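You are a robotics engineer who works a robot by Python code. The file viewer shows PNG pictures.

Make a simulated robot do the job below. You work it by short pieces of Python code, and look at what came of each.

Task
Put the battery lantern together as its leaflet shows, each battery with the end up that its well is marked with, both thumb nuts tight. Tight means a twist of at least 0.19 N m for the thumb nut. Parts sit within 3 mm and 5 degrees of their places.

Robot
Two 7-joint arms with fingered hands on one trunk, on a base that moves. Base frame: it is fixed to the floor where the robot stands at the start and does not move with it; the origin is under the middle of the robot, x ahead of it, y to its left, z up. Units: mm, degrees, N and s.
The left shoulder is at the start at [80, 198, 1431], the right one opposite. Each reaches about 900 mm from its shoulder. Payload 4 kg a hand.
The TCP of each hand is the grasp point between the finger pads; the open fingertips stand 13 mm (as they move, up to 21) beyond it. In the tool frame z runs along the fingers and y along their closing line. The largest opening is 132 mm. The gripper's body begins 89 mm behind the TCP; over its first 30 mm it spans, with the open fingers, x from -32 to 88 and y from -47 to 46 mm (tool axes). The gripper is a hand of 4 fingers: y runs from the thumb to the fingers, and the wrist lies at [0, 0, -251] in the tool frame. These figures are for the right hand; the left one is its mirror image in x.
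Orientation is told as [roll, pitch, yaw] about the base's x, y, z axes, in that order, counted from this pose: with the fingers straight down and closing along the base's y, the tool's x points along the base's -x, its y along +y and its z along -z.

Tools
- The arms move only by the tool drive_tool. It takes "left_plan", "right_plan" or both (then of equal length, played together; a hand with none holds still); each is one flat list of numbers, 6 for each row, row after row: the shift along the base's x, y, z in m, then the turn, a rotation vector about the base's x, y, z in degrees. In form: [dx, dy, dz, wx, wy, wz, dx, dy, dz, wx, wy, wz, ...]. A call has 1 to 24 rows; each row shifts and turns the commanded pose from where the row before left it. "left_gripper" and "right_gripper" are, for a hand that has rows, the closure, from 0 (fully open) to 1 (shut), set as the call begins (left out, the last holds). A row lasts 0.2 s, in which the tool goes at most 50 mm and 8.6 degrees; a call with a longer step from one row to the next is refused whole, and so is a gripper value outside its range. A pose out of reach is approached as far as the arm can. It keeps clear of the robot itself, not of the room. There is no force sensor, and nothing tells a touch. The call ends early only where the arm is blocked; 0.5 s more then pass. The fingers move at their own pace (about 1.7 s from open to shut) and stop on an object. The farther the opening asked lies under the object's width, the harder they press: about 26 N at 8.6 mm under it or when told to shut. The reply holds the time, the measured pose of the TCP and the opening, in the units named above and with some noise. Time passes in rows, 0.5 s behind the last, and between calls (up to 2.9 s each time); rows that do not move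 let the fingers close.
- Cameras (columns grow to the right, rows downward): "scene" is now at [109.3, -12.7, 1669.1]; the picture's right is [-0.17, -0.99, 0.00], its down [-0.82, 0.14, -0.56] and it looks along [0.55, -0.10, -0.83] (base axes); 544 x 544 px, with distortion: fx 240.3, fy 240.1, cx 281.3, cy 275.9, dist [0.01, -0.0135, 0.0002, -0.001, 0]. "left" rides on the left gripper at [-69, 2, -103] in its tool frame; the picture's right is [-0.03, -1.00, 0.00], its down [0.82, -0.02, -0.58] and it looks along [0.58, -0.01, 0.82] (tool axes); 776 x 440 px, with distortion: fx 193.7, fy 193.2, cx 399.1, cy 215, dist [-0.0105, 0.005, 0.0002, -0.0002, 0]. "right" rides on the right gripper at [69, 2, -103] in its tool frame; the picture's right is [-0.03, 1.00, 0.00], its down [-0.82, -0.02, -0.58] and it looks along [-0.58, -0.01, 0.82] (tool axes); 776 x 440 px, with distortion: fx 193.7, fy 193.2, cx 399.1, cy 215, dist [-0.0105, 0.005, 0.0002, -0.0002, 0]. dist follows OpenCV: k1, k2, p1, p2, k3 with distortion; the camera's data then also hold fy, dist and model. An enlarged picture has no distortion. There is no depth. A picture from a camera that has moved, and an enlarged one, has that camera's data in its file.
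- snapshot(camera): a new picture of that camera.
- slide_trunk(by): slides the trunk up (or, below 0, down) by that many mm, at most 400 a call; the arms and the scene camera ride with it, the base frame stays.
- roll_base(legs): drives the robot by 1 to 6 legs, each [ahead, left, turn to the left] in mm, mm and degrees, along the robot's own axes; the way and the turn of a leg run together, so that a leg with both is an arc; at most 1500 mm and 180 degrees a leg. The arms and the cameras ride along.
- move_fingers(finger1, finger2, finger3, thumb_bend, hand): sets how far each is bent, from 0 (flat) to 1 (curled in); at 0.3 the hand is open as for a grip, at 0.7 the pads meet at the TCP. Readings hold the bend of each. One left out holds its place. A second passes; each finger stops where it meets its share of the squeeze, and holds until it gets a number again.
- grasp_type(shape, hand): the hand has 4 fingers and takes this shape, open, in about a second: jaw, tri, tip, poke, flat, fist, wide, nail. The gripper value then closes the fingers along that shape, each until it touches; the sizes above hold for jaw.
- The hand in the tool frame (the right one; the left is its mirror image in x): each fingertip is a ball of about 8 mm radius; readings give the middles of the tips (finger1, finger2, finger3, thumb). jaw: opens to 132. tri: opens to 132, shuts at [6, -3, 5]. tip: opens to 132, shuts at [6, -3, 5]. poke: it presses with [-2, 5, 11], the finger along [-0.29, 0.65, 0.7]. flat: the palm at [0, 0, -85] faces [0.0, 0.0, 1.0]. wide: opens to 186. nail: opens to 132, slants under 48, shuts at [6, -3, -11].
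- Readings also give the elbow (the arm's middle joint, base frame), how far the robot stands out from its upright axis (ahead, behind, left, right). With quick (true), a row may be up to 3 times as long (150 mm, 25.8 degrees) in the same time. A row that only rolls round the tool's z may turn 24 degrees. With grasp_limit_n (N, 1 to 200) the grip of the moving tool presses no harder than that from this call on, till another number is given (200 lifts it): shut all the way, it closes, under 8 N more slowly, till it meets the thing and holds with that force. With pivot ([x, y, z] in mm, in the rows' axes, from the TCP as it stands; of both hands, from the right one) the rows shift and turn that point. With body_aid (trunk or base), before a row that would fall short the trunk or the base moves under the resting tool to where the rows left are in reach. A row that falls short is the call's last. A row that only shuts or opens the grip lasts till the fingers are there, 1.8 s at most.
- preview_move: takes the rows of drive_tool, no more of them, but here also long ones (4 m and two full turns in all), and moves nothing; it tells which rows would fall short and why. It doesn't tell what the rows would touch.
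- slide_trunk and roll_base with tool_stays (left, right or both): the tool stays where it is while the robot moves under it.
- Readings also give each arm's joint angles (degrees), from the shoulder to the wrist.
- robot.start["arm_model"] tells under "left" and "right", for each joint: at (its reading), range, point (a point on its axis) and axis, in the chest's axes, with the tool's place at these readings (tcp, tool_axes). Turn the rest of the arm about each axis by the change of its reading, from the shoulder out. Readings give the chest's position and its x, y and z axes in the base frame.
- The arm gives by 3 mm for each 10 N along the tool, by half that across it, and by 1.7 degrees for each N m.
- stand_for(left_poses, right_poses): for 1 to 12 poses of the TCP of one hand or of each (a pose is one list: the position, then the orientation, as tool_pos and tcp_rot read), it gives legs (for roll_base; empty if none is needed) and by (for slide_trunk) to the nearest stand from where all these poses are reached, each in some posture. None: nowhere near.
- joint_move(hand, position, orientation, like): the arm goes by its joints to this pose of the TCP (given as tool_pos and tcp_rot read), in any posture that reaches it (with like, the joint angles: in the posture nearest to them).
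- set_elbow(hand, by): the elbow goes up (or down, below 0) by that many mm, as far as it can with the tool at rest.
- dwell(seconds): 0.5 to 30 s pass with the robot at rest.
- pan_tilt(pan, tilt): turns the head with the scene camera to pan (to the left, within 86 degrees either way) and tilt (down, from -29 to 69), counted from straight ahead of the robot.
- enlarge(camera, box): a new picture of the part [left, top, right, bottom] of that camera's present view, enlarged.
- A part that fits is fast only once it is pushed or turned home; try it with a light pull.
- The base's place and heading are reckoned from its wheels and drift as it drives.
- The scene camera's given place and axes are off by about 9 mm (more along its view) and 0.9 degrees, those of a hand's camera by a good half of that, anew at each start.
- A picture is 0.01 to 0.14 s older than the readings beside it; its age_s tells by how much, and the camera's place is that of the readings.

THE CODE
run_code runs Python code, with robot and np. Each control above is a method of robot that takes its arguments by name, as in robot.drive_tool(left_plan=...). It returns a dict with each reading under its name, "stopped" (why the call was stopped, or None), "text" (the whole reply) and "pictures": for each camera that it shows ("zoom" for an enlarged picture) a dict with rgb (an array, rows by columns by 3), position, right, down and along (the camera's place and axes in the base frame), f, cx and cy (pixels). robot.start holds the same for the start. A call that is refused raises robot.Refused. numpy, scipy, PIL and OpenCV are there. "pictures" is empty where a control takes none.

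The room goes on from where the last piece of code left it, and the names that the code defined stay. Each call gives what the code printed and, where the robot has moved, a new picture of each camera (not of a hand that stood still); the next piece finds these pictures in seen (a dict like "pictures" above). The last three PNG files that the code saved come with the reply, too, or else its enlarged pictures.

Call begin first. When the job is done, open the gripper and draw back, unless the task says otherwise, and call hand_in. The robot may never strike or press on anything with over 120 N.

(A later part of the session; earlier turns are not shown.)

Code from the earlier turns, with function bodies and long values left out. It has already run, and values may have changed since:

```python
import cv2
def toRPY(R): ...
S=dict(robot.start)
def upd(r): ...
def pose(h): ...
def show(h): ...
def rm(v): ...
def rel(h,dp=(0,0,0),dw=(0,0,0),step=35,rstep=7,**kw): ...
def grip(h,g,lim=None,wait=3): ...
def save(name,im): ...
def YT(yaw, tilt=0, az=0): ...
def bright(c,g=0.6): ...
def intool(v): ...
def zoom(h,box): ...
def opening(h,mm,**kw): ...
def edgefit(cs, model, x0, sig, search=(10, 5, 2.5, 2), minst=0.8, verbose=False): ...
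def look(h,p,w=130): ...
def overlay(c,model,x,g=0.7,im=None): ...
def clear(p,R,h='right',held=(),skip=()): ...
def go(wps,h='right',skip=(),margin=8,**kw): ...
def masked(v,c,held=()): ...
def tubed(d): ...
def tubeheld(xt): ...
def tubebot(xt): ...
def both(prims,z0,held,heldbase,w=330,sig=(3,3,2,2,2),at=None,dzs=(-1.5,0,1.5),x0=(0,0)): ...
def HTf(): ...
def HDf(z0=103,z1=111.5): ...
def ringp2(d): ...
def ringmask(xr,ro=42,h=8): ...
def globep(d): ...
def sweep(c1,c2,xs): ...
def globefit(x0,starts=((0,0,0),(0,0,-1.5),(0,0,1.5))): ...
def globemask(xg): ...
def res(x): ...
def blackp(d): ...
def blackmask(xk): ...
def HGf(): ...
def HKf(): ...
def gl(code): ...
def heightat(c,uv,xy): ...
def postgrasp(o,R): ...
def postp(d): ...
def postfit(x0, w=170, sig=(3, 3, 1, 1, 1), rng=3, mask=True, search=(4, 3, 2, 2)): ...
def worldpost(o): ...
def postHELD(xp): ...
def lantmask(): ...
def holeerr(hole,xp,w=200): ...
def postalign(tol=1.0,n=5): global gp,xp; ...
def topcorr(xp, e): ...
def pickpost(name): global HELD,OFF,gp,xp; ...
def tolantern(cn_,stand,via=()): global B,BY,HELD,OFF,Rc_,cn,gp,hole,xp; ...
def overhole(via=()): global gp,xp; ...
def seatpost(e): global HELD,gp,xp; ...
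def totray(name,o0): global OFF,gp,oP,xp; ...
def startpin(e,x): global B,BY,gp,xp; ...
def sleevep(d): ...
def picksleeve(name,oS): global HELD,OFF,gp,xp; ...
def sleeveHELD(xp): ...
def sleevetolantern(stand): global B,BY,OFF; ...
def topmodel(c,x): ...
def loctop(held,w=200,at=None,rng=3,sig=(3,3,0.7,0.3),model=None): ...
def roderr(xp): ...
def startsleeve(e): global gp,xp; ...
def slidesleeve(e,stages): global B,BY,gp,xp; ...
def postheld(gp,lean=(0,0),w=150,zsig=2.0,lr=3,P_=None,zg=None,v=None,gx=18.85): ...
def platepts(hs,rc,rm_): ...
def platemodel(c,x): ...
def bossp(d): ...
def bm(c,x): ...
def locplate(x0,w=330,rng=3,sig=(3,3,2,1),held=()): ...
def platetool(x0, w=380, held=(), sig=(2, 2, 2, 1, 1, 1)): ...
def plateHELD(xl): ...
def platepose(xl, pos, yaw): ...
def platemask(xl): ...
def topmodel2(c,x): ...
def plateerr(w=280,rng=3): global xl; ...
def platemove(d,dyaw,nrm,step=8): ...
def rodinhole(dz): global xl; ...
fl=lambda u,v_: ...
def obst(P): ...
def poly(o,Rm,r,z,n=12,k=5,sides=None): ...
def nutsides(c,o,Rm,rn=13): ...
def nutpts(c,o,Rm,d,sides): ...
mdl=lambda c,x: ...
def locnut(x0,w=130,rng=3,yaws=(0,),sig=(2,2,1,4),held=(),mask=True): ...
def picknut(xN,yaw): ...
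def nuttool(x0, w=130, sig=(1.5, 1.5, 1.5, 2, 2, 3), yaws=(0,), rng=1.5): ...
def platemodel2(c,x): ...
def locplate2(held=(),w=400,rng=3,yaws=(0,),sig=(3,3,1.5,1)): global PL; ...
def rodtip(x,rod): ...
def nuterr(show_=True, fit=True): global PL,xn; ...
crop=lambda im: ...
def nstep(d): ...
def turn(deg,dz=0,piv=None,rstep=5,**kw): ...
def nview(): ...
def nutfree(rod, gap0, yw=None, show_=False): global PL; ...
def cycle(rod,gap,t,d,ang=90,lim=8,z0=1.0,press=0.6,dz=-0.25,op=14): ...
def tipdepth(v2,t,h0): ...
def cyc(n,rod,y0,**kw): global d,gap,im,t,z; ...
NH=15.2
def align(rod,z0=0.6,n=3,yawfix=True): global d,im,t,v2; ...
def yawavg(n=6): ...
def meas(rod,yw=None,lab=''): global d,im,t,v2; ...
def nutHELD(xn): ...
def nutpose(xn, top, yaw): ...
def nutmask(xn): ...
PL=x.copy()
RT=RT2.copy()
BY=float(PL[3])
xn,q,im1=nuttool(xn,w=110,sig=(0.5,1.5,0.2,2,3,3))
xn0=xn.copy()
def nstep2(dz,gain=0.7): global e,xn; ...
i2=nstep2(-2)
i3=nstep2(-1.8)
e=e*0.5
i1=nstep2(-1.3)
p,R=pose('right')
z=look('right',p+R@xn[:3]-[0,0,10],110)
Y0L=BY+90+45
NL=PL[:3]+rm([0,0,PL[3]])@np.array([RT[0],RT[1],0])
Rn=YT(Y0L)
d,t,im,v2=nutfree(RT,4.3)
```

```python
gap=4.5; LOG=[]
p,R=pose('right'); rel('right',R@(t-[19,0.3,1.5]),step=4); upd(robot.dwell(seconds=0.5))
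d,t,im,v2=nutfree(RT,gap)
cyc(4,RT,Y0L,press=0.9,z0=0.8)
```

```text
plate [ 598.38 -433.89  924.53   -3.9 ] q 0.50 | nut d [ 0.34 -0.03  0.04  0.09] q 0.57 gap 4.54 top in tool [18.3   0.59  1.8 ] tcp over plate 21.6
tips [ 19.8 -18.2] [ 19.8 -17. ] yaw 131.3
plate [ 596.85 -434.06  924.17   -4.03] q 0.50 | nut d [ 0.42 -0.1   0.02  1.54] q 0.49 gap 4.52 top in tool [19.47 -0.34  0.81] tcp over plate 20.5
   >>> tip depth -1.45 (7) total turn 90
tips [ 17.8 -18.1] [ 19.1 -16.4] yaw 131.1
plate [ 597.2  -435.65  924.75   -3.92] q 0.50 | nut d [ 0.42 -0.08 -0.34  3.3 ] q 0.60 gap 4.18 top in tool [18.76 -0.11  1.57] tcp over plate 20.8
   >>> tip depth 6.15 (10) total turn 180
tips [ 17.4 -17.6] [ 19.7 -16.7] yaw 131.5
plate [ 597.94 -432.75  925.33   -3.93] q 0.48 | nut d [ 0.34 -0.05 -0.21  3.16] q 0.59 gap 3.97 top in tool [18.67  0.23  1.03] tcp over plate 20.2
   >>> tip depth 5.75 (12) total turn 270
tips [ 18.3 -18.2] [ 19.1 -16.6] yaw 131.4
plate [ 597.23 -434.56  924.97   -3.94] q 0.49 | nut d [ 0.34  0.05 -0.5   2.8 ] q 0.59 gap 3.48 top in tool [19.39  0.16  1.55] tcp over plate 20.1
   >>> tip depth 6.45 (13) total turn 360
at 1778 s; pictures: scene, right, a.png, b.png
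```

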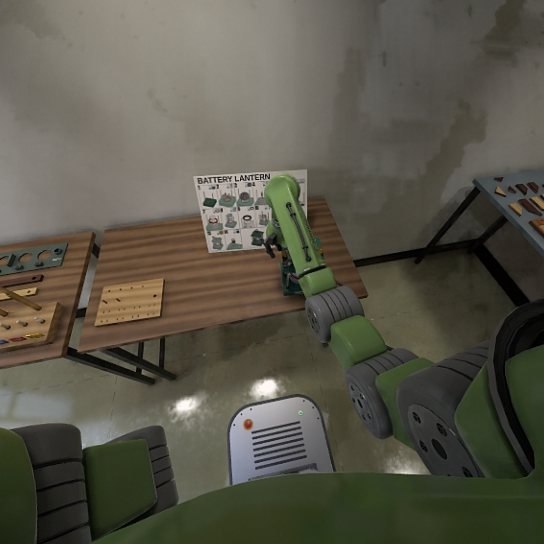

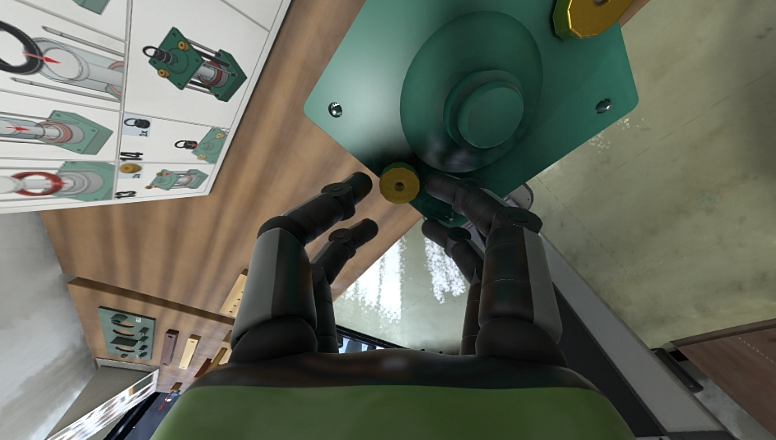

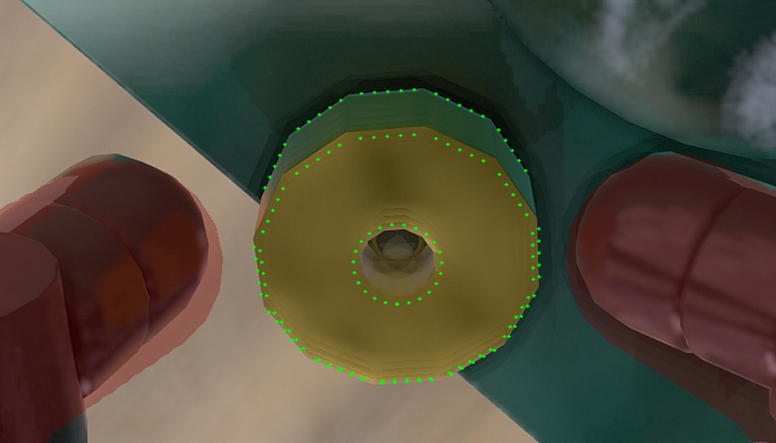

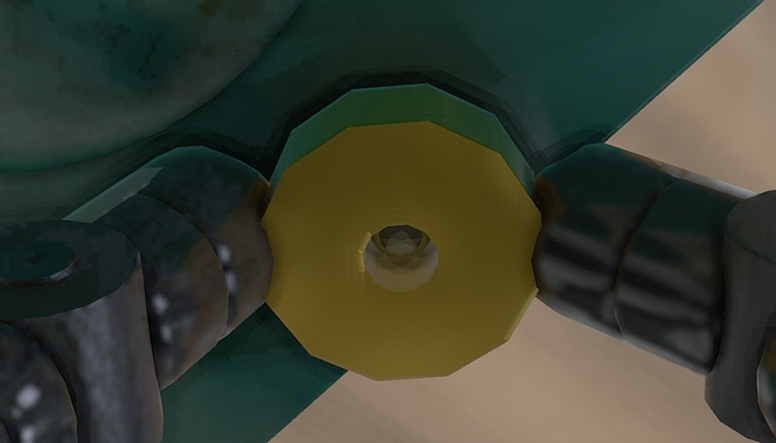

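```python
cyc(11,RT,Y0L,press=0.2,z0=1.0)
```

```text
tips [ 17.4 -17.9] [ 18.7 -17.5] yaw 131.3
plate [ 596.91 -434.23  923.75   -3.91] q 0.49 | nut d [ 0.42 -0.   -0.1   3.63] q 0.59 gap 3.37 top in tool [18.27  0.83  1.64] tcp over plate 20.2
   >>> tip depth 5.60 (16) total turn 450
tips [ 17.8 -17.9] [ 18.7 -17.9] yaw 131.1
plate [ 596.57 -433.06  923.86   -4.11] q 0.46 | nut d [ 0.42 -0.1  -0.16  4.04] q 0.57 gap 3.21 top in tool [18.66  0.09  0.8 ] tcp over plate 19.2
   >>> tip depth 5.30 (17) total turn 540
tips [ 18.6 -17.5] [ 18.6 -17.7] yaw 131.3
plate [ 597.15 -433.12  924.72   -4.  ] q 0.47 | nut d [ 0.34 -0.01 -0.33  3.93] q 0.60 gap 2.89 top in tool [19.03  0.25  1.23] tcp over plate 19.2
   >>> tip depth 4.85 (19) total turn 630
tips [ 19.7 -16.9] [ 19.7 -16.9] yaw 131.4
plate [ 596.23 -435.04  923.8    -4.02] q 0.49 | nut d [ 0.4  -0.03 -0.24  4.91] q 0.55 gap 2.64 top in tool [18.99 -0.65  1.16] tcp over plate 18.9
   >>> tip depth 5.40 (19) total turn 720
tips [ 19.8 -17.2] [ 19.8 -17.2] yaw 131.2
plate [ 598.09 -434.57  924.34   -4.09] q 0.48 | nut d [ 0.34 -0.01 -0.13  5.01] q 0.53 gap 2.52 top in tool [19.73  1.04  1.01] tcp over plate 18.7
   >>> tip depth 4.25 (25) total turn 810
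tips [ 19.1 -16.6] [ 19.2 -16. ] yaw 131.7
plate [ 597.43 -434.2   924.33   -3.97] q 0.47 | nut d [ 0.34  0.04 -0.51  5.7 ] q 0.59 gap 2.01 top in tool [18.59  0.04  0.63] tcp over plate 17.8
   >>> tip depth 4.15 (28) total turn 900
tips [ 18. -18.] [ 19.1 -17. ] yaw 131.3
plate [ 596.68 -434.3   924.28   -4.06] q 0.46 | nut d [ 0.34 -0.08  0.07  5.62] q 0.52 gap 2.08 top in tool [18.9  -0.26  1.51] tcp over plate 18.7
   >>> tip depth 3.70 (27) total turn 990
tips [ 18.1 -17.7] [ 18.5 -16.8] yaw 131.5
plate [ 597.19 -434.51  924.37   -3.99] q 0.48 | nut d [ 0.37  0.04 -0.43  5.25] q 0.57 gap 1.65 top in tool [19.24  0.92  1.17] tcp over plate 18.0
   >>> tip depth 3.40 (29) total turn 1080
tips [ 18.4 -17.7] [ 18.7 -17.1] yaw 131.6
plate [ 598.51 -435.08  924.76   -4.05] q 0.47 | nut d [ 0.4  -0.01 -0.2   4.88] q 0.54 gap 1.46 top in tool [18.45 -0.41  1.28] tcp over plate 17.8
   >>> tip depth 3.90 (24) total turn 1170
tips [ 19.3 -16.9] [ 20.1 -17.2] yaw 131.6
plate [ 598.16 -433.25  925.2    -3.96] q 0.47 | nut d [ 0.36  0.   -0.23  5.19] q 0.59 gap 1.23 top in tool [19.07  0.65  0.91] tcp over plate 17.3
   >>> tip depth 3.80 (33) total turn 1260
tips [ 18.9 -18.2] [ 18.9 -18.2] yaw 131.6
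plate [ 597.69 -434.51  924.81   -4.03] q 0.46 | nut d [ 0.41 -0.01 -0.41  4.86] q 0.51 gap 0.82 top in tool [19.1   0.87  0.51] tcp over plate 16.5
   >>> tip depth 3.30 (31) total turn 1350
at 1898 s; pictures: scene, right, a.png, b.png
```

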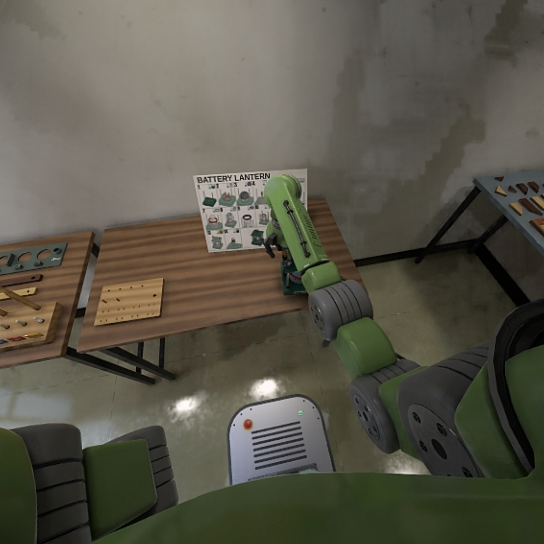

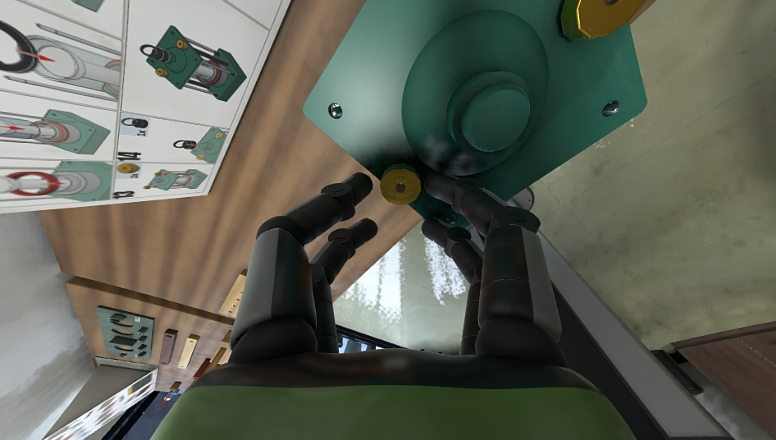

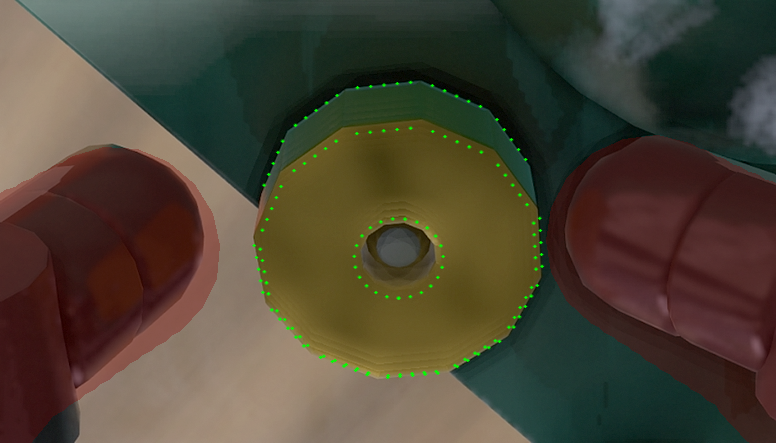

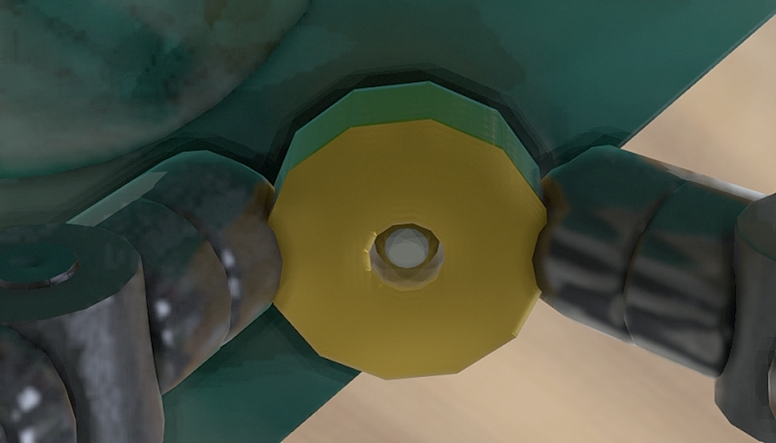

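```python
show('right'); print(S['right_elbow'],S['chest position'])
cyc(4,RT,Y0L,press=0.1,z0=1.0); show('right')
```

```text
right pos [589.3, -361.6, 941.3] rot [0.0, 0.1, 131.6] open 32.1 q [-9.8, 9.5, 61.7, 33.2, 47.8, -131.2, -163.1] t 1898.1 stopped None
[285.1, -419.0, 1150.9] [9.3, -257.9, 1338.4]
tips [ 19.2 -16.8] [ 19.2 -17.9] yaw 131.7
plate [ 598.   -434.37  924.05   -4.11] q 0.47 | nut d [ 0.38  0.01 -0.06  7.03] q 0.56 gap 0.76 top in tool [18.92  0.12  1.55] tcp over plate 17.4
   >>> tip depth 3.25 (28) total turn 1440
tips [ 18.8 -17.3] [ 19.  -17.2] yaw 131.9
plate [ 597.67 -433.3   923.76   -3.96] q 0.46 | nut d [ 0.33 -0.02 -0.09 10.77] q 0.59 gap 0.68 top in tool [18.63 -0.15  0.23] tcp over plate 16.0
   >>> tip depth 2.20 (41) total turn 1530
tips [ 18.7 -17.9] [ 19.5 -17.9] yaw 132.0
plate [ 597.52 -434.66  924.69   -3.9 ] q 0.47 | nut d [ 0.35 -0.02 -0.07  0.4 ] q 0.51 gap 0.61 top in tool [19.2   0.38  1.21] tcp over plate 17.0
   >>> tip depth 3.15 (40) total turn 1620
tips [ 18.7 -17.5] [ 18.7 -16.2] yaw 131.6
plate [ 598.28 -434.87  924.82   -4.15] q 0.47 | nut d [ 0.4  -0.1   0.23 -1.66] q 0.54 gap 0.83 top in tool [19.04  0.43  0.25] tcp over plate 16.2
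   >>> tip depth 3.10 (36) total turn 1710
right pos [589.7, -362.4, 941.0] rot [0.1, 0.3, 131.6] open 32.6 q [-9.9, 9.0, 64.5, 29.5, 46.2, -129.1, -164.6] t 1940.9 stopped None
at 1941 s; pictures: scene, a.png, b.png
```

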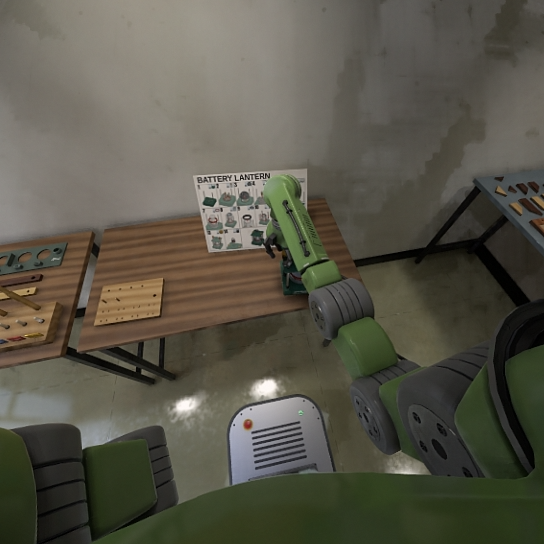

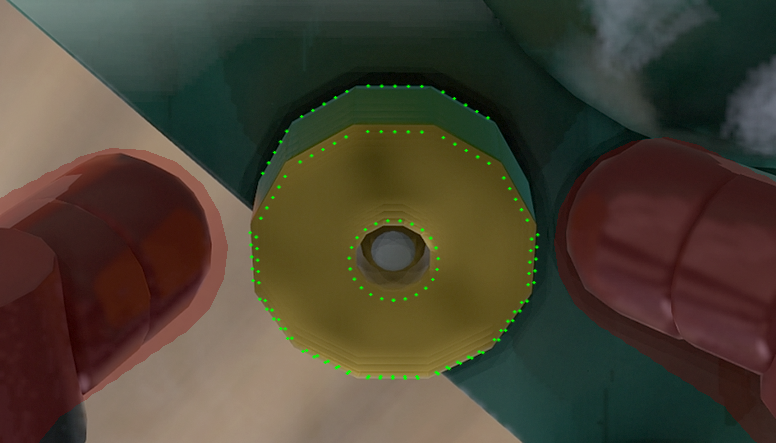

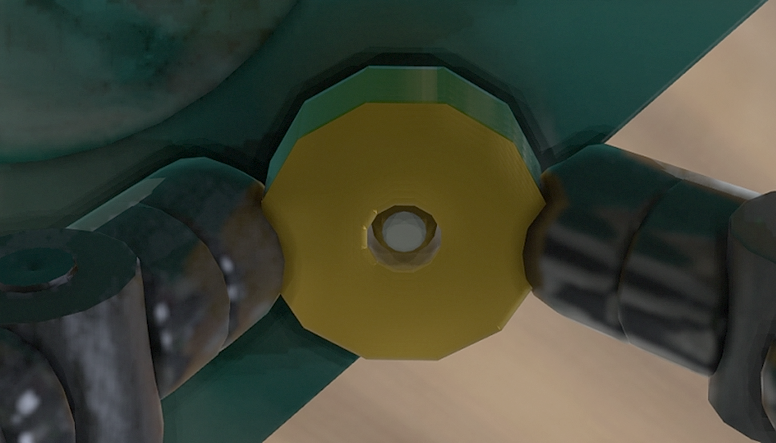

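```python
turn(-30,0,piv=[19,0.3,3]); upd(robot.dwell(seconds=0.5))
d,t,im,v2=nutfree(RT,0.5)
align(RT)
def tighten(rod,n=10,st=6,stop_rot=1.5,piv=[18.9,0.3,3]):
    meas(rod,0,'open'); y0=PL[3]; h0=toRPY(pose('right')[1])[2]-PL[3]
    grip('right',1.0,lim=200,wait=3)
    meas(rod,d[3],'shut'); ims=[im]; cum=0
    for i in range(n):
        turn(-st,0,piv=piv,rstep=3); cum-=st; upd(robot.dwell(seconds=0.5)); meas(rod,d[3],'cmd %d'%cum); ims.append(im)
        if abs(PL[3]-y0)>stop_rot or d[3]>14 or abs(t[0]-18.7)>2.5: break
    opening('right',33,wait=2); meas(rod,d[3],'open'); ims.append(im)
    ims=ims[-6:]
    while len(ims)<6: ims.append(im)
    save('a',np.vstack([np.hstack([i_[60:420,190:590] for i_ in ims[:3]]),np.hstack([i_[60:420,190:590] for i_ in ims[3:6]])]))
tighten(RT,n=9)
```

```text
plate [ 596.72 -434.77  924.68   -4.14] q 0.49 | nut d [ 0.16  0.27 -0.78 -1.69] q 0.49 gap -0.28 top in tool [17.98  0.74  1.96] tcp over plate 16.8
plate [ 596.97 -434.89  924.48   -4.02] q 0.47 | nut d [ 0.18  0.04  0.49 -0.46] q 0.52 gap 0.49 top in tool [19.41  0.62 -0.39] tcp over plate 15.2
plate [ 597.47 -433.86  924.5    -4.02] q 0.49 | nut d [-0.1  -0.7   1.16 -3.12] q 0.37 gap 1.16 top in tool [20.39  0.88  0.62] tcp over plate 16.9
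plate [ 598.1  -434.61  925.5    -4.11] q 0.48 | nut d [ 0.02 -1.15  1.79  3.91] q 0.44 gap 1.79 top in tool [19.99 -0.12 -0.29] tcp over plate 16.7
open hand 97.20 plate -4.10 (598.1 -434.6) hand-plate 101.30 nut-hand 3.6 nut-plate 104.9 J7 -132.7 t [19.6 -0.1  0.3] tips [18.1 24.5  5.1] [ 18.5 -24.3   5.2]
open 13.4 tips [[18.0, 16.9, 4.8], [-18.4, 3.7, 3.4], [-18.4, -5.2, 4.0], [18.9, -16.2, 5.1]] [0.65, 0.72, 0.72, 0.64]
shut hand 97.20 plate -4.13 (596.3 -434.8) hand-plate 101.33 nut-hand 3.5 nut-plate 104.8 J7 -132.8 t [19.8  0.3 -0.8] tips [18.  16.9  4.8] [ 18.9 -16.2   5.1]
cmd -6 hand 91.50 plate -4.11 (597.3 -434.7) hand-plate 95.61 nut-hand 6.9 nut-plate 102.5 J7 -127.6 t [20.1  0.2 -2.2] tips [18.1 17.7  4.2] [ 18.3 -16.8   3.8]
cmd -12 hand 85.60 plate -4.21 (596.8 -435.0) hand-plate 89.81 nut-hand 8.7 nut-plate 98.5 J7 -122.1 t [18.4  0.  -0. ] tips [18.1 17.7  4.2] [ 17.9 -17.1   4.7]
cmd -18 hand 79.40 plate -4.23 (597.2 -434.6) hand-plate 83.63 nut-hand 8.6 nut-plate 92.2 J7 -116.4 t [19.9  0.8 -2.2] tips [18.1 17.7  4.2] [ 17.9 -17.1   4.7]
cmd -24 hand 73.30 plate -4.22 (596.5 -434.2) hand-plate 77.52 nut-hand 10.2 nut-plate 87.7 J7 -110.8 t [18.8  0.3 -0.6] tips [18.1 17.7  4.2] [ 17.9 -17.1   4.7]
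cmd -30 hand 67.30 plate -4.33 (596.5 -433.9) hand-plate 71.63 nut-hand 15.8 nut-plate 87.4 J7 -105.5 t [16.2  0.4 -0.5] tips [17.7 17.5  4.3] [ 18.5 -15.5   4.4]
open 34.3 tips [[18.5, 24.1, 5.1], [-17.9, 24.1, 4.4], [-17.5, -24.1, 4.8], [18.9, -25.4, 5.5]] [0.6, 0.6, 0.61, 0.6]
open hand 67.40 plate -4.33 (596.5 -433.9) hand-plate 71.73 nut-hand 16.9 nut-plate 88.6 J7 -105.4 t [19.8  0.9  0.3] tips [18.5 24.1  5.1] [ 18.9 -25.4   5.5]
at 1957 s; pictures: scene, right, a.png
```

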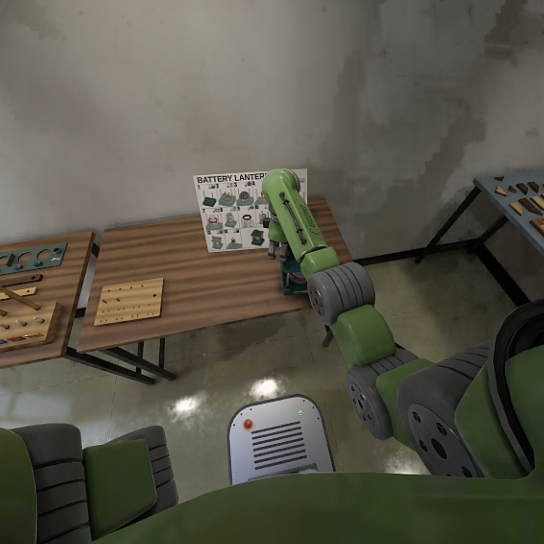

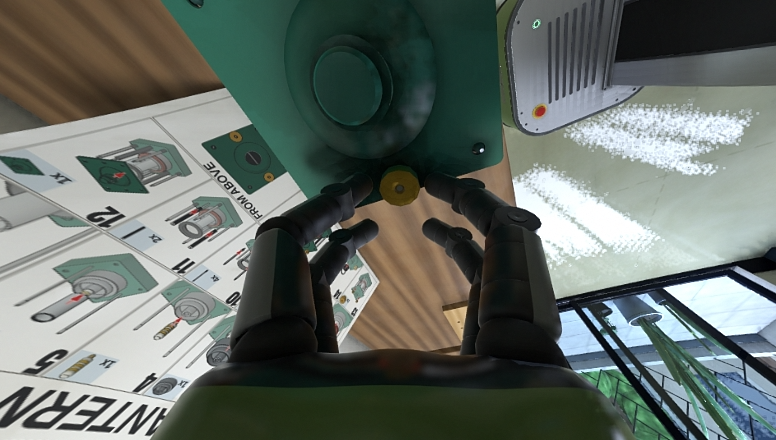

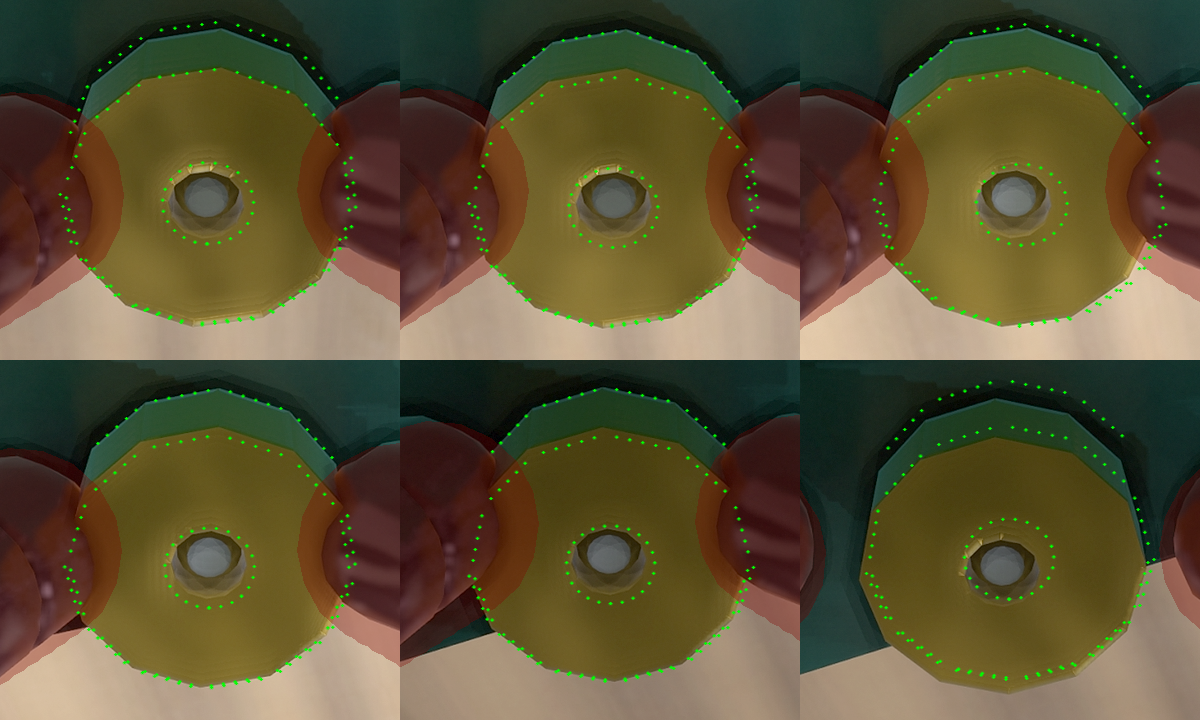

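```python
def chroma(m):
    a=cv2.GaussianBlur(np.nan_to_num(m.get('raw',m['rgb'])).astype(np.float32),(0,0),0.8); s=a.sum(2)+12
    y=np.clip((np.minimum(a[...,1],a[...,0]*1.6)-a[...,2])/s/0.25,0,1)*255
    o=np.repeat(y[...,None],3,2); o[np.isnan(m['rgb'])]=np.nan
    c=dict(m); c['rgb']=o; return c
def nutsil(c,o,Rm,sides):
    near,far=sides; L=[poly(o,Rm,13.0,-0.6,sides=far),poly(o,Rm,13.0,-9.2,sides=near)]
    return np.vstack([l[0] for l in L]),np.vstack([l[1] for l in L])
def nutfree(rod,gap0,yw=None,show_=False):
    global PL
    x,q,v,im=locplate2(nutmask(np.array([19,0,0.])))
    if q>0.3: PL=x.copy()
    p,R=v['tool']; tp=x[:3]+rm([0,0,x[3]])@np.array([rod[0],rod[1],gap0+NH]); tt=R.T@(tp-p)
    y0=toRPY(R)[2]
    v2=look('right',tp,110); ct=intool(v2); m=masked(v2,ct); mc=chroma(m); out=[]
    for yw_ in ((0,10,-10) if yw is None else (yw,yw+5,yw-5)):
        Rm=lambda a: R.T@rm([0,0,y0+a])
        sd=nutsides(ct,tt,Rm(yw_))
        mdl=lambda c,x,sd=sd,Rm=Rm: nutsil(c,tt+R.T@x[:3],Rm(x[3]),sd)
        out.append(edgefit([mc],mdl,np.array([0,0,0,yw_],float),(0.4,0.4,0.3,6),search=(8,5,3,2))+(mdl,))
    d,q2,mdl=max(out,key=lambda t:t[1]); t=tt+R.T@d[:3]
    print('plate',x,'q %.2f'%q,'| nut d',d,'q %.2f'%q2,'top in tool',t,'tcp over plate %.1f'%(p[2]-x[2]))
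    return d,t,overlay(m,mdl,d,0.7),v2
d,t,im,v2=nutfree(RT,0); save('a',im)
turn(30+(d[3] if d[3]>0 else d[3]+30)-8,0,piv=t+[0,0,2]); upd(robot.dwell(seconds=0.5))
d,t,im,v2=nutfree(RT,0); save('b',im); show('right')
```

```text
plate [ 595.71 -435.7   925.37   -4.24] q 0.27 | nut d [ 1.24  0.45 -0.31 16.61] q 0.98 top in tool [18.42  0.25  0.27] tcp over plate 15.1
plate [ 596.79 -435.32  924.     -4.23] q 0.43 | nut d [-0.06  0.71 -0.49  8.15] q 0.82 top in tool [17.4  -0.66  1.65] tcp over plate 16.3
right pos [594.8, -360.0, 940.3] rot [-0.2, 0.2, 105.7] open 34.3 q [-10.0, 10.9, 66.2, 23.8, 44.1, -125.6, -140.7] t 1960.1 stopped None
at 1960 s; pictures: scene, right, a.png, b.png
```

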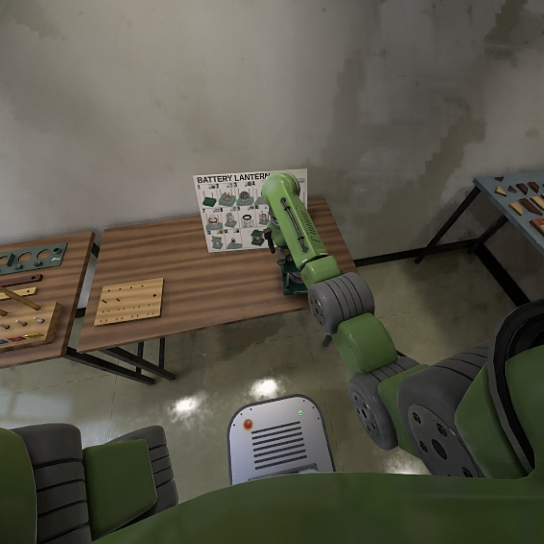

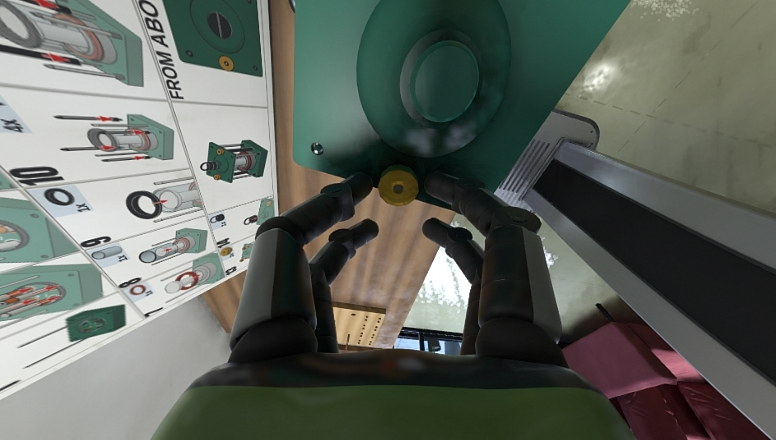

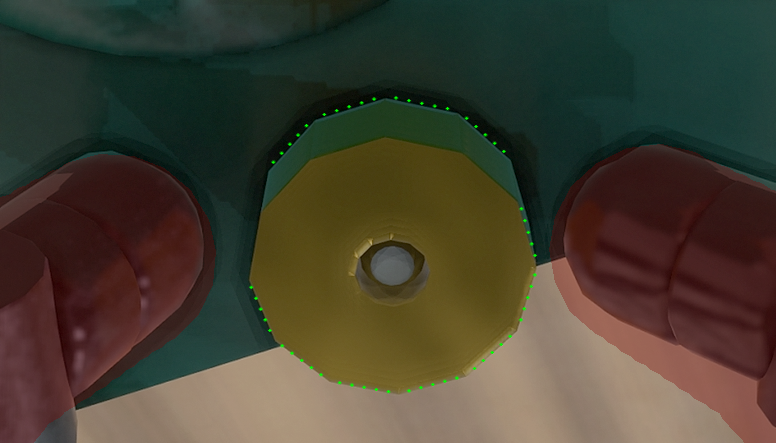

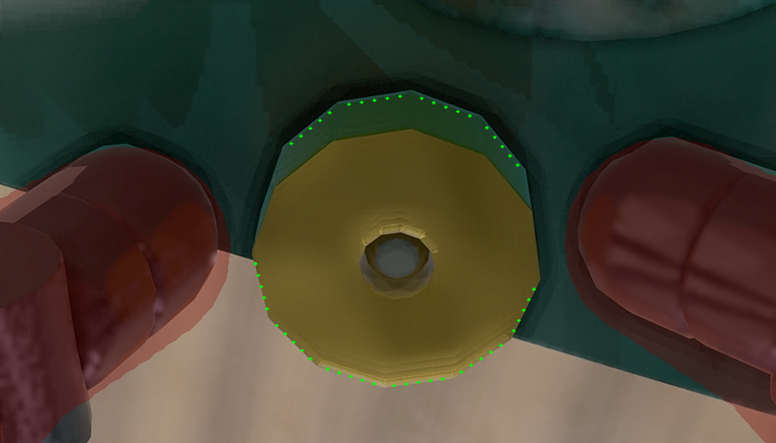

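```python
def chroma(m):
    a=cv2.GaussianBlur(np.nan_to_num(m.get('raw',m['rgb'])).astype(np.float32),(0,0),0.8); s=a.sum(2)+12
    y=np.clip(((a[...,0]-a[...,2])/s-0.11)/0.16,0,1)*255
    o=np.repeat(y[...,None],3,2); o[np.isnan(m['rgb'])]=np.nan
    c=dict(m); c['rgb']=o; return c
def nutsil(c,o,Rm,sides): return poly(o,Rm,13.0,-0.5)
d,t,im,v2=nutfree(RT,0); save('b',im)
```

```text
plate [ 596.79 -435.32  923.98   -4.23] q 0.46 | nut d [ 0.1  -0.24  0.81  7.87] q 0.95 top in tool [18.36 -0.58  0.38] tcp over plate 16.3
at 1960 s; pictures: b.png
```

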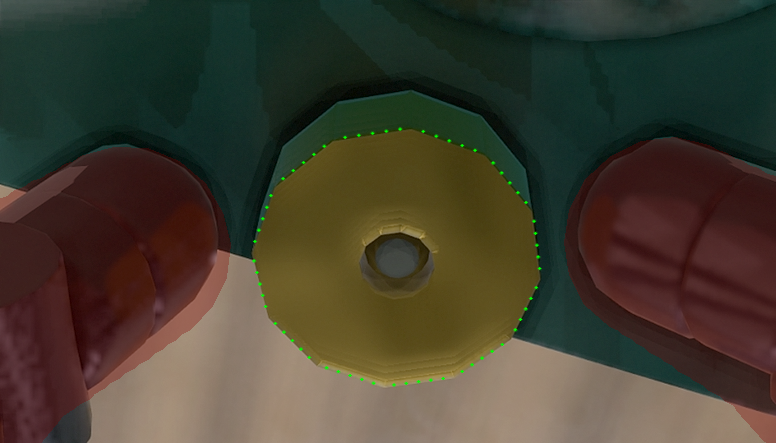

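```python
align(RT,z0=1.2)
grip('right',1.0,lim=200,wait=3)
import io,contextlib
def quiet(f,*a,**k):
    with contextlib.redirect_stdout(io.StringIO()): return f(*a,**k)
def hp():
    x,q,v,im=quiet(locplate2,nutmask(np.array([19,0,0.]))); return v['tool'][0][2]-x[2],q
h0,q=hp(); print(h0,q); ims=[]
p,R=pose('right'); box=None
def fixview():
    z=zoom('right',[345,155,455,217]); return bright(z,0.6)
ims.append(fixview()); cum=0
for i in range(9):
    rel('right',[0,0,-1.0]); cum+=1; h,q=hp(); print('cmd',cum,'moved %.2f'%(h0-h),'give %.2f -> %.0f N'%(cum-(h0-h),(cum-(h0-h))/0.3),'q %.2f'%q,pose('right')[0],np.array(S['right_fingertips'])[[0,3]].round(1).tolist()); ims.append(fixview())
    if h0-h>2.6: break
opening('right',33,wait=0) if False else None
rel('right',[0,0,cum-(h0-h)]); print(hp()); opening('right',33,wait=1); print(hp())
save('a',np.vstack([np.hstack([ims[0],ims[len(ims)//3]]),np.hstack([ims[2*len(ims)//3],ims[-1]])]))
```

```text
plate [ 596.28 -433.89  925.51   -4.16] q 0.51 | nut d [ 0.2  -0.11  0.62  0.48] q 1.00 top in tool [19.11  0.28  1.47] tcp over plate 17.2
open 14.2 tips [[18.1, 17.6, 4.1], [-17.9, 5.4, 5.0], [-18.0, -3.9, 3.0], [18.6, -16.6, 4.6]] [0.65, 0.71, 0.72, 0.64]
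16.5664709701864 0.49056603773584906
cmd 1 moved 0.10 give 0.90 -> 3 N q 0.49 [ 593.4 -358.7  940.9] [[18.1, 17.6, 4.1], [18.6, -16.6, 4.6]]
cmd 2 moved 0.30 give 1.70 -> 6 N q 0.48 [ 593.4 -358.9  940.6] [[18.1, 17.6, 4.1], [18.6, -16.6, 4.6]]
cmd 3 moved 0.98 give 2.02 -> 7 N q 0.49 [ 593.9 -359.3  940.7] [[18.1, 17.6, 4.1], [18.0, -15.6, 3.9]]
cmd 4 moved 1.28 give 2.72 -> 9 N q 0.50 [ 594.  -359.4  940.4] [[18.1, 17.6, 4.1], [18.0, -15.6, 3.9]]
cmd 5 moved 1.35 give 3.65 -> 12 N q 0.51 [ 594.  -359.4  940.4] [[18.1, 17.6, 4.1], [18.0, -15.6, 3.9]]
cmd 6 moved 1.68 give 4.32 -> 14 N q 0.48 [ 595.  -358.2  939.3] [[18.1, 17.6, 4.1], [18.0, -15.6, 3.9]]
cmd 7 moved 1.81 give 5.19 -> 17 N q 0.50 [ 595.1 -358.4  939. ] [[18.1, 17.6, 4.1], [18.0, -15.6, 3.9]]
cmd 8 moved 1.95 give 6.05 -> 20 N q 0.50 [ 595.1 -358.2  938.8] [[18.1, 17.6, 4.1], [18.0, -15.6, 3.9]]
cmd 9 moved 2.13 give 6.87 -> 23 N q 0.48 [ 593.7 -359.   938.6] [[18.1, 17.6, 4.1], [18.0, -15.6, 3.9]]
(np.float64(15.75997587528434), 0.46540880503144655)
open 34.2 tips [[17.7, 25.1, 4.3], [-18.1, 24.0, 4.7], [-17.8, -24.3, 5.0], [17.7, -24.4, 5.1]] [0.6, 0.6, 0.6, 0.59]
(np.float64(15.416282916931891), 0.5094339622641509)
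at 1969 s; pictures: scene, right, a.png
```

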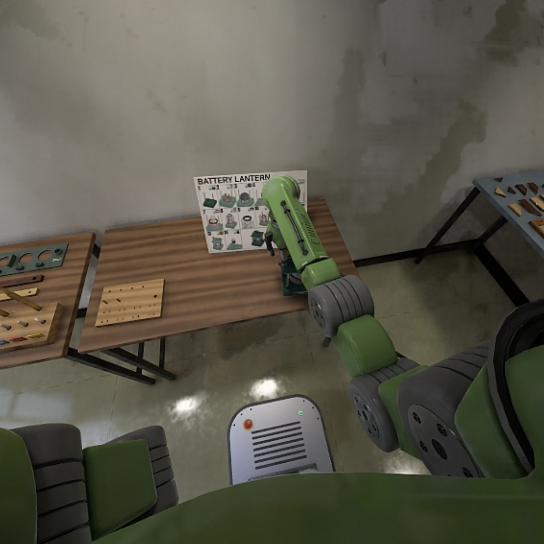

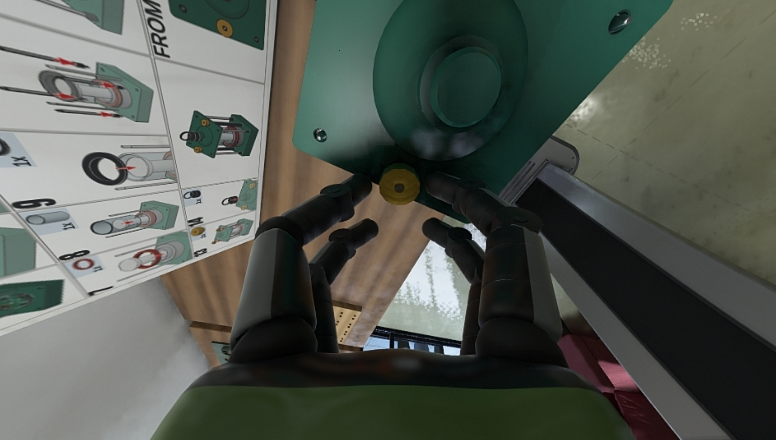

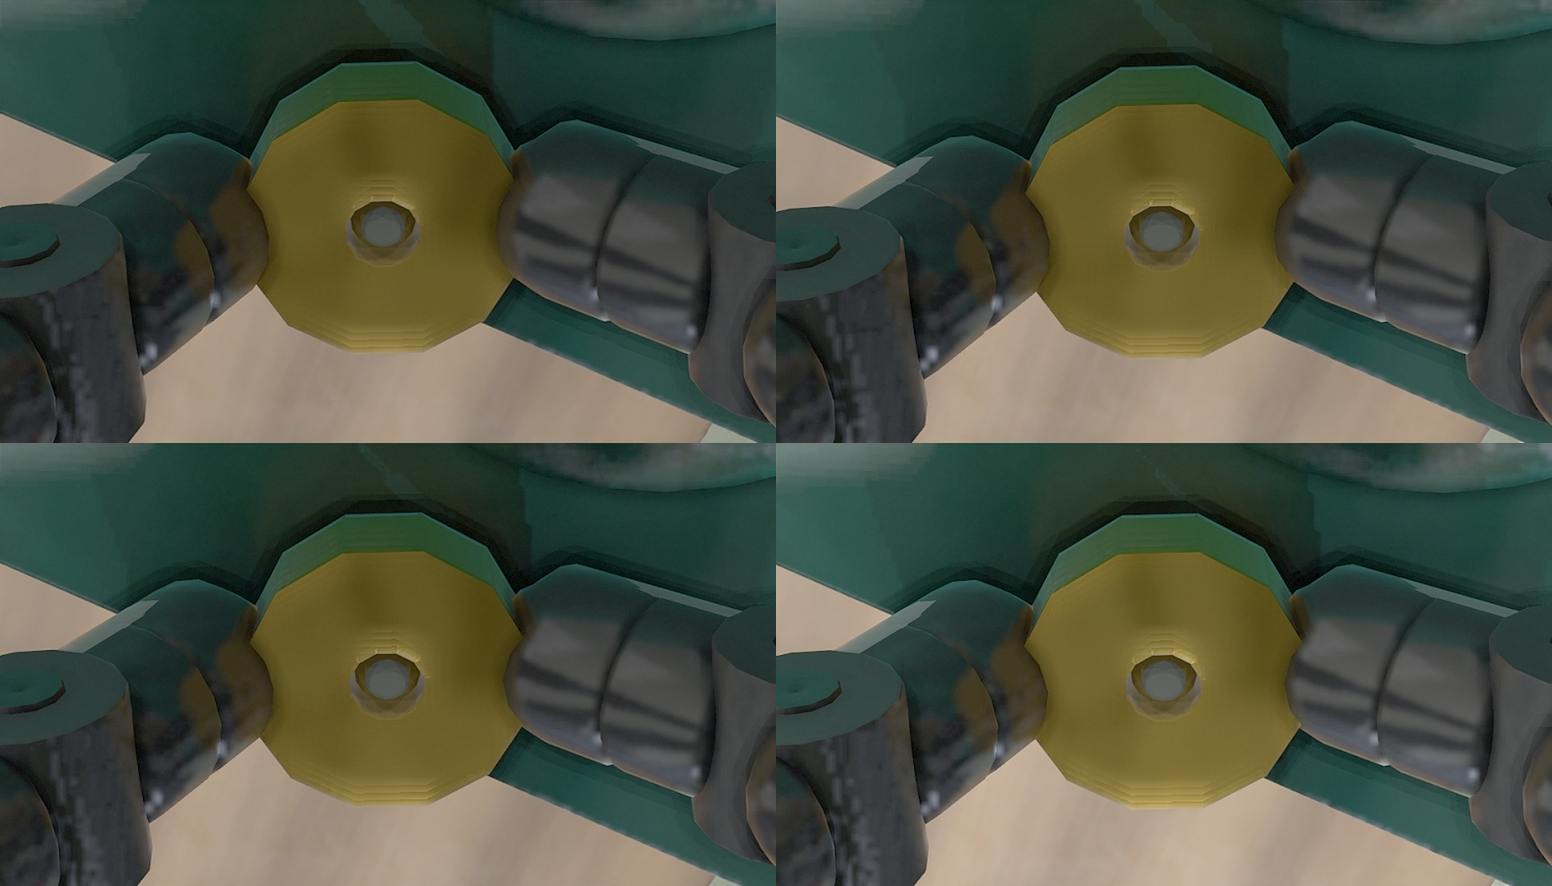

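```python
def tighten(rod,lead=5,n=8,st=5,press=1.5,z0=0.9):
    global d,t,im,v2
    d,t,im,v2=quiet(nutfree,rod,0); quiet(align,rod,z0=z0)
    if lead: turn(lead+d[3],0,piv=t+[0,0,3]); upd(robot.dwell(seconds=0.5))
    meas(rod,-lead,'open'); y0=PL[3]; piv=(t+np.array([18.9,0.3,t[2]]))/2+[0,0,3]; t0=t.copy()
    quiet(grip,'right',1.0,lim=200,wait=3)
    if press: rel('right',[0,0,-press])
    meas(rod,d[3],'shut'); ims=[im]; cum=0
    for i in range(n):
        turn(-st,0,piv=piv,rstep=3); cum-=st; meas(rod,d[3]+2,'cmd %d'%cum); ims.append(im)
        if abs(PL[3]-y0)>1.5 or d[3]>13 or abs(t[0]-t0[0])>2.2: break
    if press: rel('right',[0,0,press*0.7])
    quiet(opening,'right',33,wait=2); meas(rod,d[3],'open'); ims.append(im)
    ims=ims[-6:]
    while len(ims)<6: ims.append(im)
    save('a',np.vstack([np.hstack([i_[60:420,190:590] for i_ in ims[:3]]),np.hstack([i_[60:420,190:590] for i_ in ims[3:6]])]))
tighten(RT)
```

```text
open hand 118.60 plate -4.02 (597.1 -434.3) hand-plate 122.62 nut-hand -4.3 nut-plate 118.3 J7 -153.3 t [18.7  0.1  1.4] tips [17.7 25.1  4.3] [ 17.7 -24.4   5.1]
shut hand 118.40 plate -4.13 (597.8 -434.0) hand-plate 122.53 nut-hand -4.4 nut-plate 118.1 J7 -153.3 t [18.8  0.4  0.3] tips [18.6 18.1  4.5] [ 18.2 -15.9   4.2]
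cmd -5 hand 113.80 plate -4.26 (597.0 -434.2) hand-plate 118.06 nut-hand -0.1 nut-plate 117.9 J7 -149.1 t [18.7  0.6 -0.4] tips [18.6 18.1  4.5] [ 18.2 -15.9   4.2]
cmd -10 hand 108.90 plate -4.47 (597.4 -435.0) hand-plate 113.37 nut-hand 4.4 nut-plate 117.8 J7 -144.7 t [18.5  0.5 -0.4] tips [18.6 18.1  4.5] [ 16.6 -16.    3.6]
cmd -15 hand 104.10 plate -4.18 (597.6 -435.8) hand-plate 108.28 nut-hand 7.1 nut-plate 115.4 J7 -139.9 t [18.4  0.4  0. ] tips [18.6 18.1  4.5] [ 16.6 -16.    3.6]
cmd -20 hand 99.30 plate -4.15 (597.6 -435.2) hand-plate 103.45 nut-hand 7.7 nut-plate 111.1 J7 -135.6 t [18.3  0.5 -0.3] tips [18.6 18.1  4.5] [ 16.6 -16.    3.6]
cmd -25 hand 94.10 plate -4.23 (596.7 -434.6) hand-plate 98.33 nut-hand 7.1 nut-plate 105.5 J7 -130.7 t [18.6  0.5 -0.3] tips [18.6 18.1  4.5] [ 16.6 -16.    3.6]
cmd -30 hand 89.00 plate -4.45 (596.1 -434.8) hand-plate 93.45 nut-hand 7.7 nut-plate 101.1 J7 -125.9 t [18.5  0.5 -0.1] tips [18.6 18.1  4.5] [ 16.6 -16.    3.6]
cmd -35 hand 84.20 plate -4.10 (597.2 -434.5) hand-plate 88.30 nut-hand 8.3 nut-plate 96.6 J7 -121.5 t [18.6  0.4 -0. ] tips [18.6 18.1  4.5] [ 16.6 -16.    3.6]
cmd -40 hand 79.10 plate -4.22 (597.9 -434.4) hand-plate 83.32 nut-hand 7.8 nut-plate 91.1 J7 -117.1 t [18.9  0.7 -0.3] tips [18.6 18.1  4.5] [ 17.3 -15.9   4.2]
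open hand 78.70 plate -4.23 (597.3 -435.0) hand-plate 82.93 nut-hand 8.9 nut-plate 91.8 J7 -116.7 t [19.1  1.5 -0.3] tips [17.3 25.4  4.9] [ 18.7 -24.4   6.3]
at 1983 s; pictures: scene, right, a.png
```

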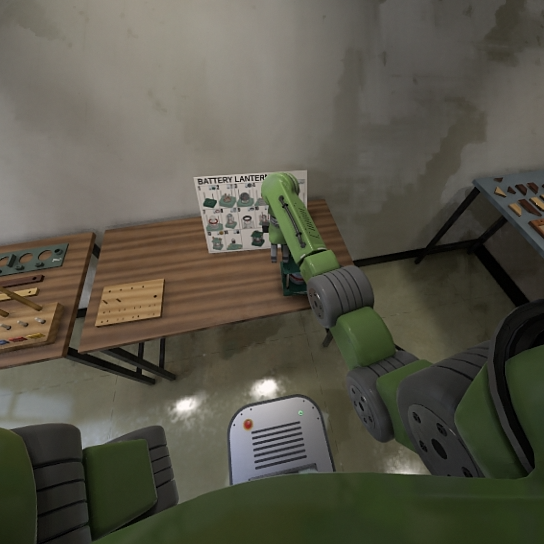

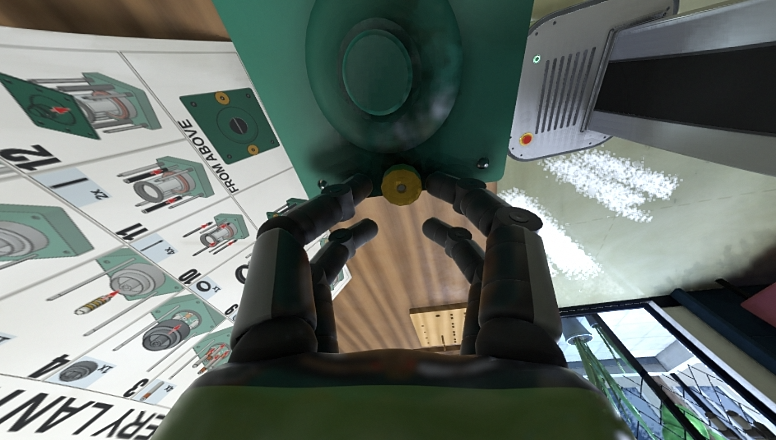

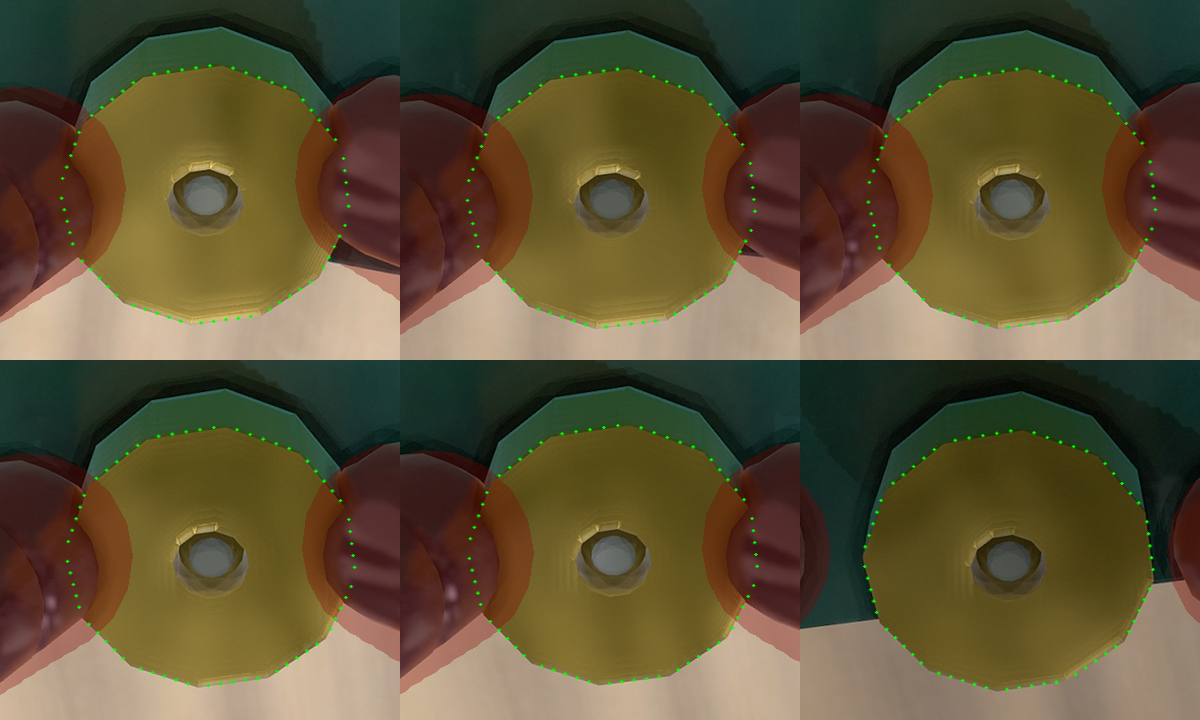

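```python
turn(30+d[3],0,piv=t+[0,0,3]); upd(robot.dwell(seconds=0.5))
tighten(RT,n=10)
```

```text
open hand 122.90 plate -4.10 (596.8 -432.7) hand-plate 127.00 nut-hand -5.2 nut-plate 121.8 J7 -157.3 t [19.5  0.1  0.5] tips [17.3 25.4  4.9] [ 18.7 -24.4   6.3]
shut hand 122.90 plate -4.11 (597.4 -435.1) hand-plate 127.01 nut-hand -5.6 nut-plate 121.5 J7 -157.4 t [19.5  0.4 -0.6] tips [17.3 18.1  3.9] [ 19.7 -15.7   3.4]
cmd -5 hand 118.20 plate -5.06 (596.5 -433.8) hand-plate 123.26 nut-hand -1.5 nut-plate 121.8 J7 -153.3 t [19.3  0.5 -1. ] tips [17.3 18.1  3.9] [ 18.6 -15.5   3.2]
cmd -10 hand 113.50 plate -4.34 (598.7 -436.0) hand-plate 117.84 nut-hand 3.6 nut-plate 121.4 J7 -148.9 t [19.2  0.4 -1.1] tips [17.3 18.1  3.9] [ 18.6 -15.5   3.2]
cmd -15 hand 108.60 plate -4.39 (597.1 -434.0) hand-plate 112.99 nut-hand 7.5 nut-plate 120.5 J7 -144.3 t [18.9  0.4 -0.7] tips [17.3 18.1  3.9] [ 16.8 -15.7   4.7]
cmd -20 hand 103.50 plate -4.37 (597.7 -434.3) hand-plate 107.87 nut-hand 9.2 nut-plate 117.1 J7 -139.3 t [19.   0.4 -0.7] tips [17.3 18.1  3.9] [ 16.8 -15.7   4.7]
cmd -25 hand 98.80 plate -4.07 (596.8 -434.3) hand-plate 102.87 nut-hand 10.5 nut-plate 113.4 J7 -135.1 t [19.2  0.4 -1. ] tips [17.3 18.1  3.9] [ 16.8 -15.7   4.7]
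cmd -30 hand 93.60 plate -4.30 (595.8 -434.5) hand-plate 97.90 nut-hand 10.9 nut-plate 108.8 J7 -130.4 t [19.4  0.5 -0.9] tips [17.3 18.1  3.9] [ 16.8 -15.7   4.7]
cmd -35 hand 88.70 plate -4.27 (596.6 -435.0) hand-plate 92.97 nut-hand 10.9 nut-plate 103.9 J7 -125.7 t [19.3  0.5 -0.8] tips [17.3 18.1  3.9] [ 17.8 -16.    4.1]
cmd -40 hand 83.30 plate -4.27 (596.6 -435.0) hand-plate 87.57 nut-hand 13.5 nut-plate 101.1 J7 -120.9 t [21.9  0.5 -1.3] tips [17.3 18.1  3.9] [ 17.8 -16.    4.1]
open hand 82.90 plate -4.23 (596.7 -434.6) hand-plate 87.13 nut-hand 14.5 nut-plate 101.6 J7 -120.4 t [19.5  0.4  0.4] tips [17.8 25.   4.8] [ 17.4 -24.3   5.5]
at 2000 s; pictures: scene, right, a.png
```

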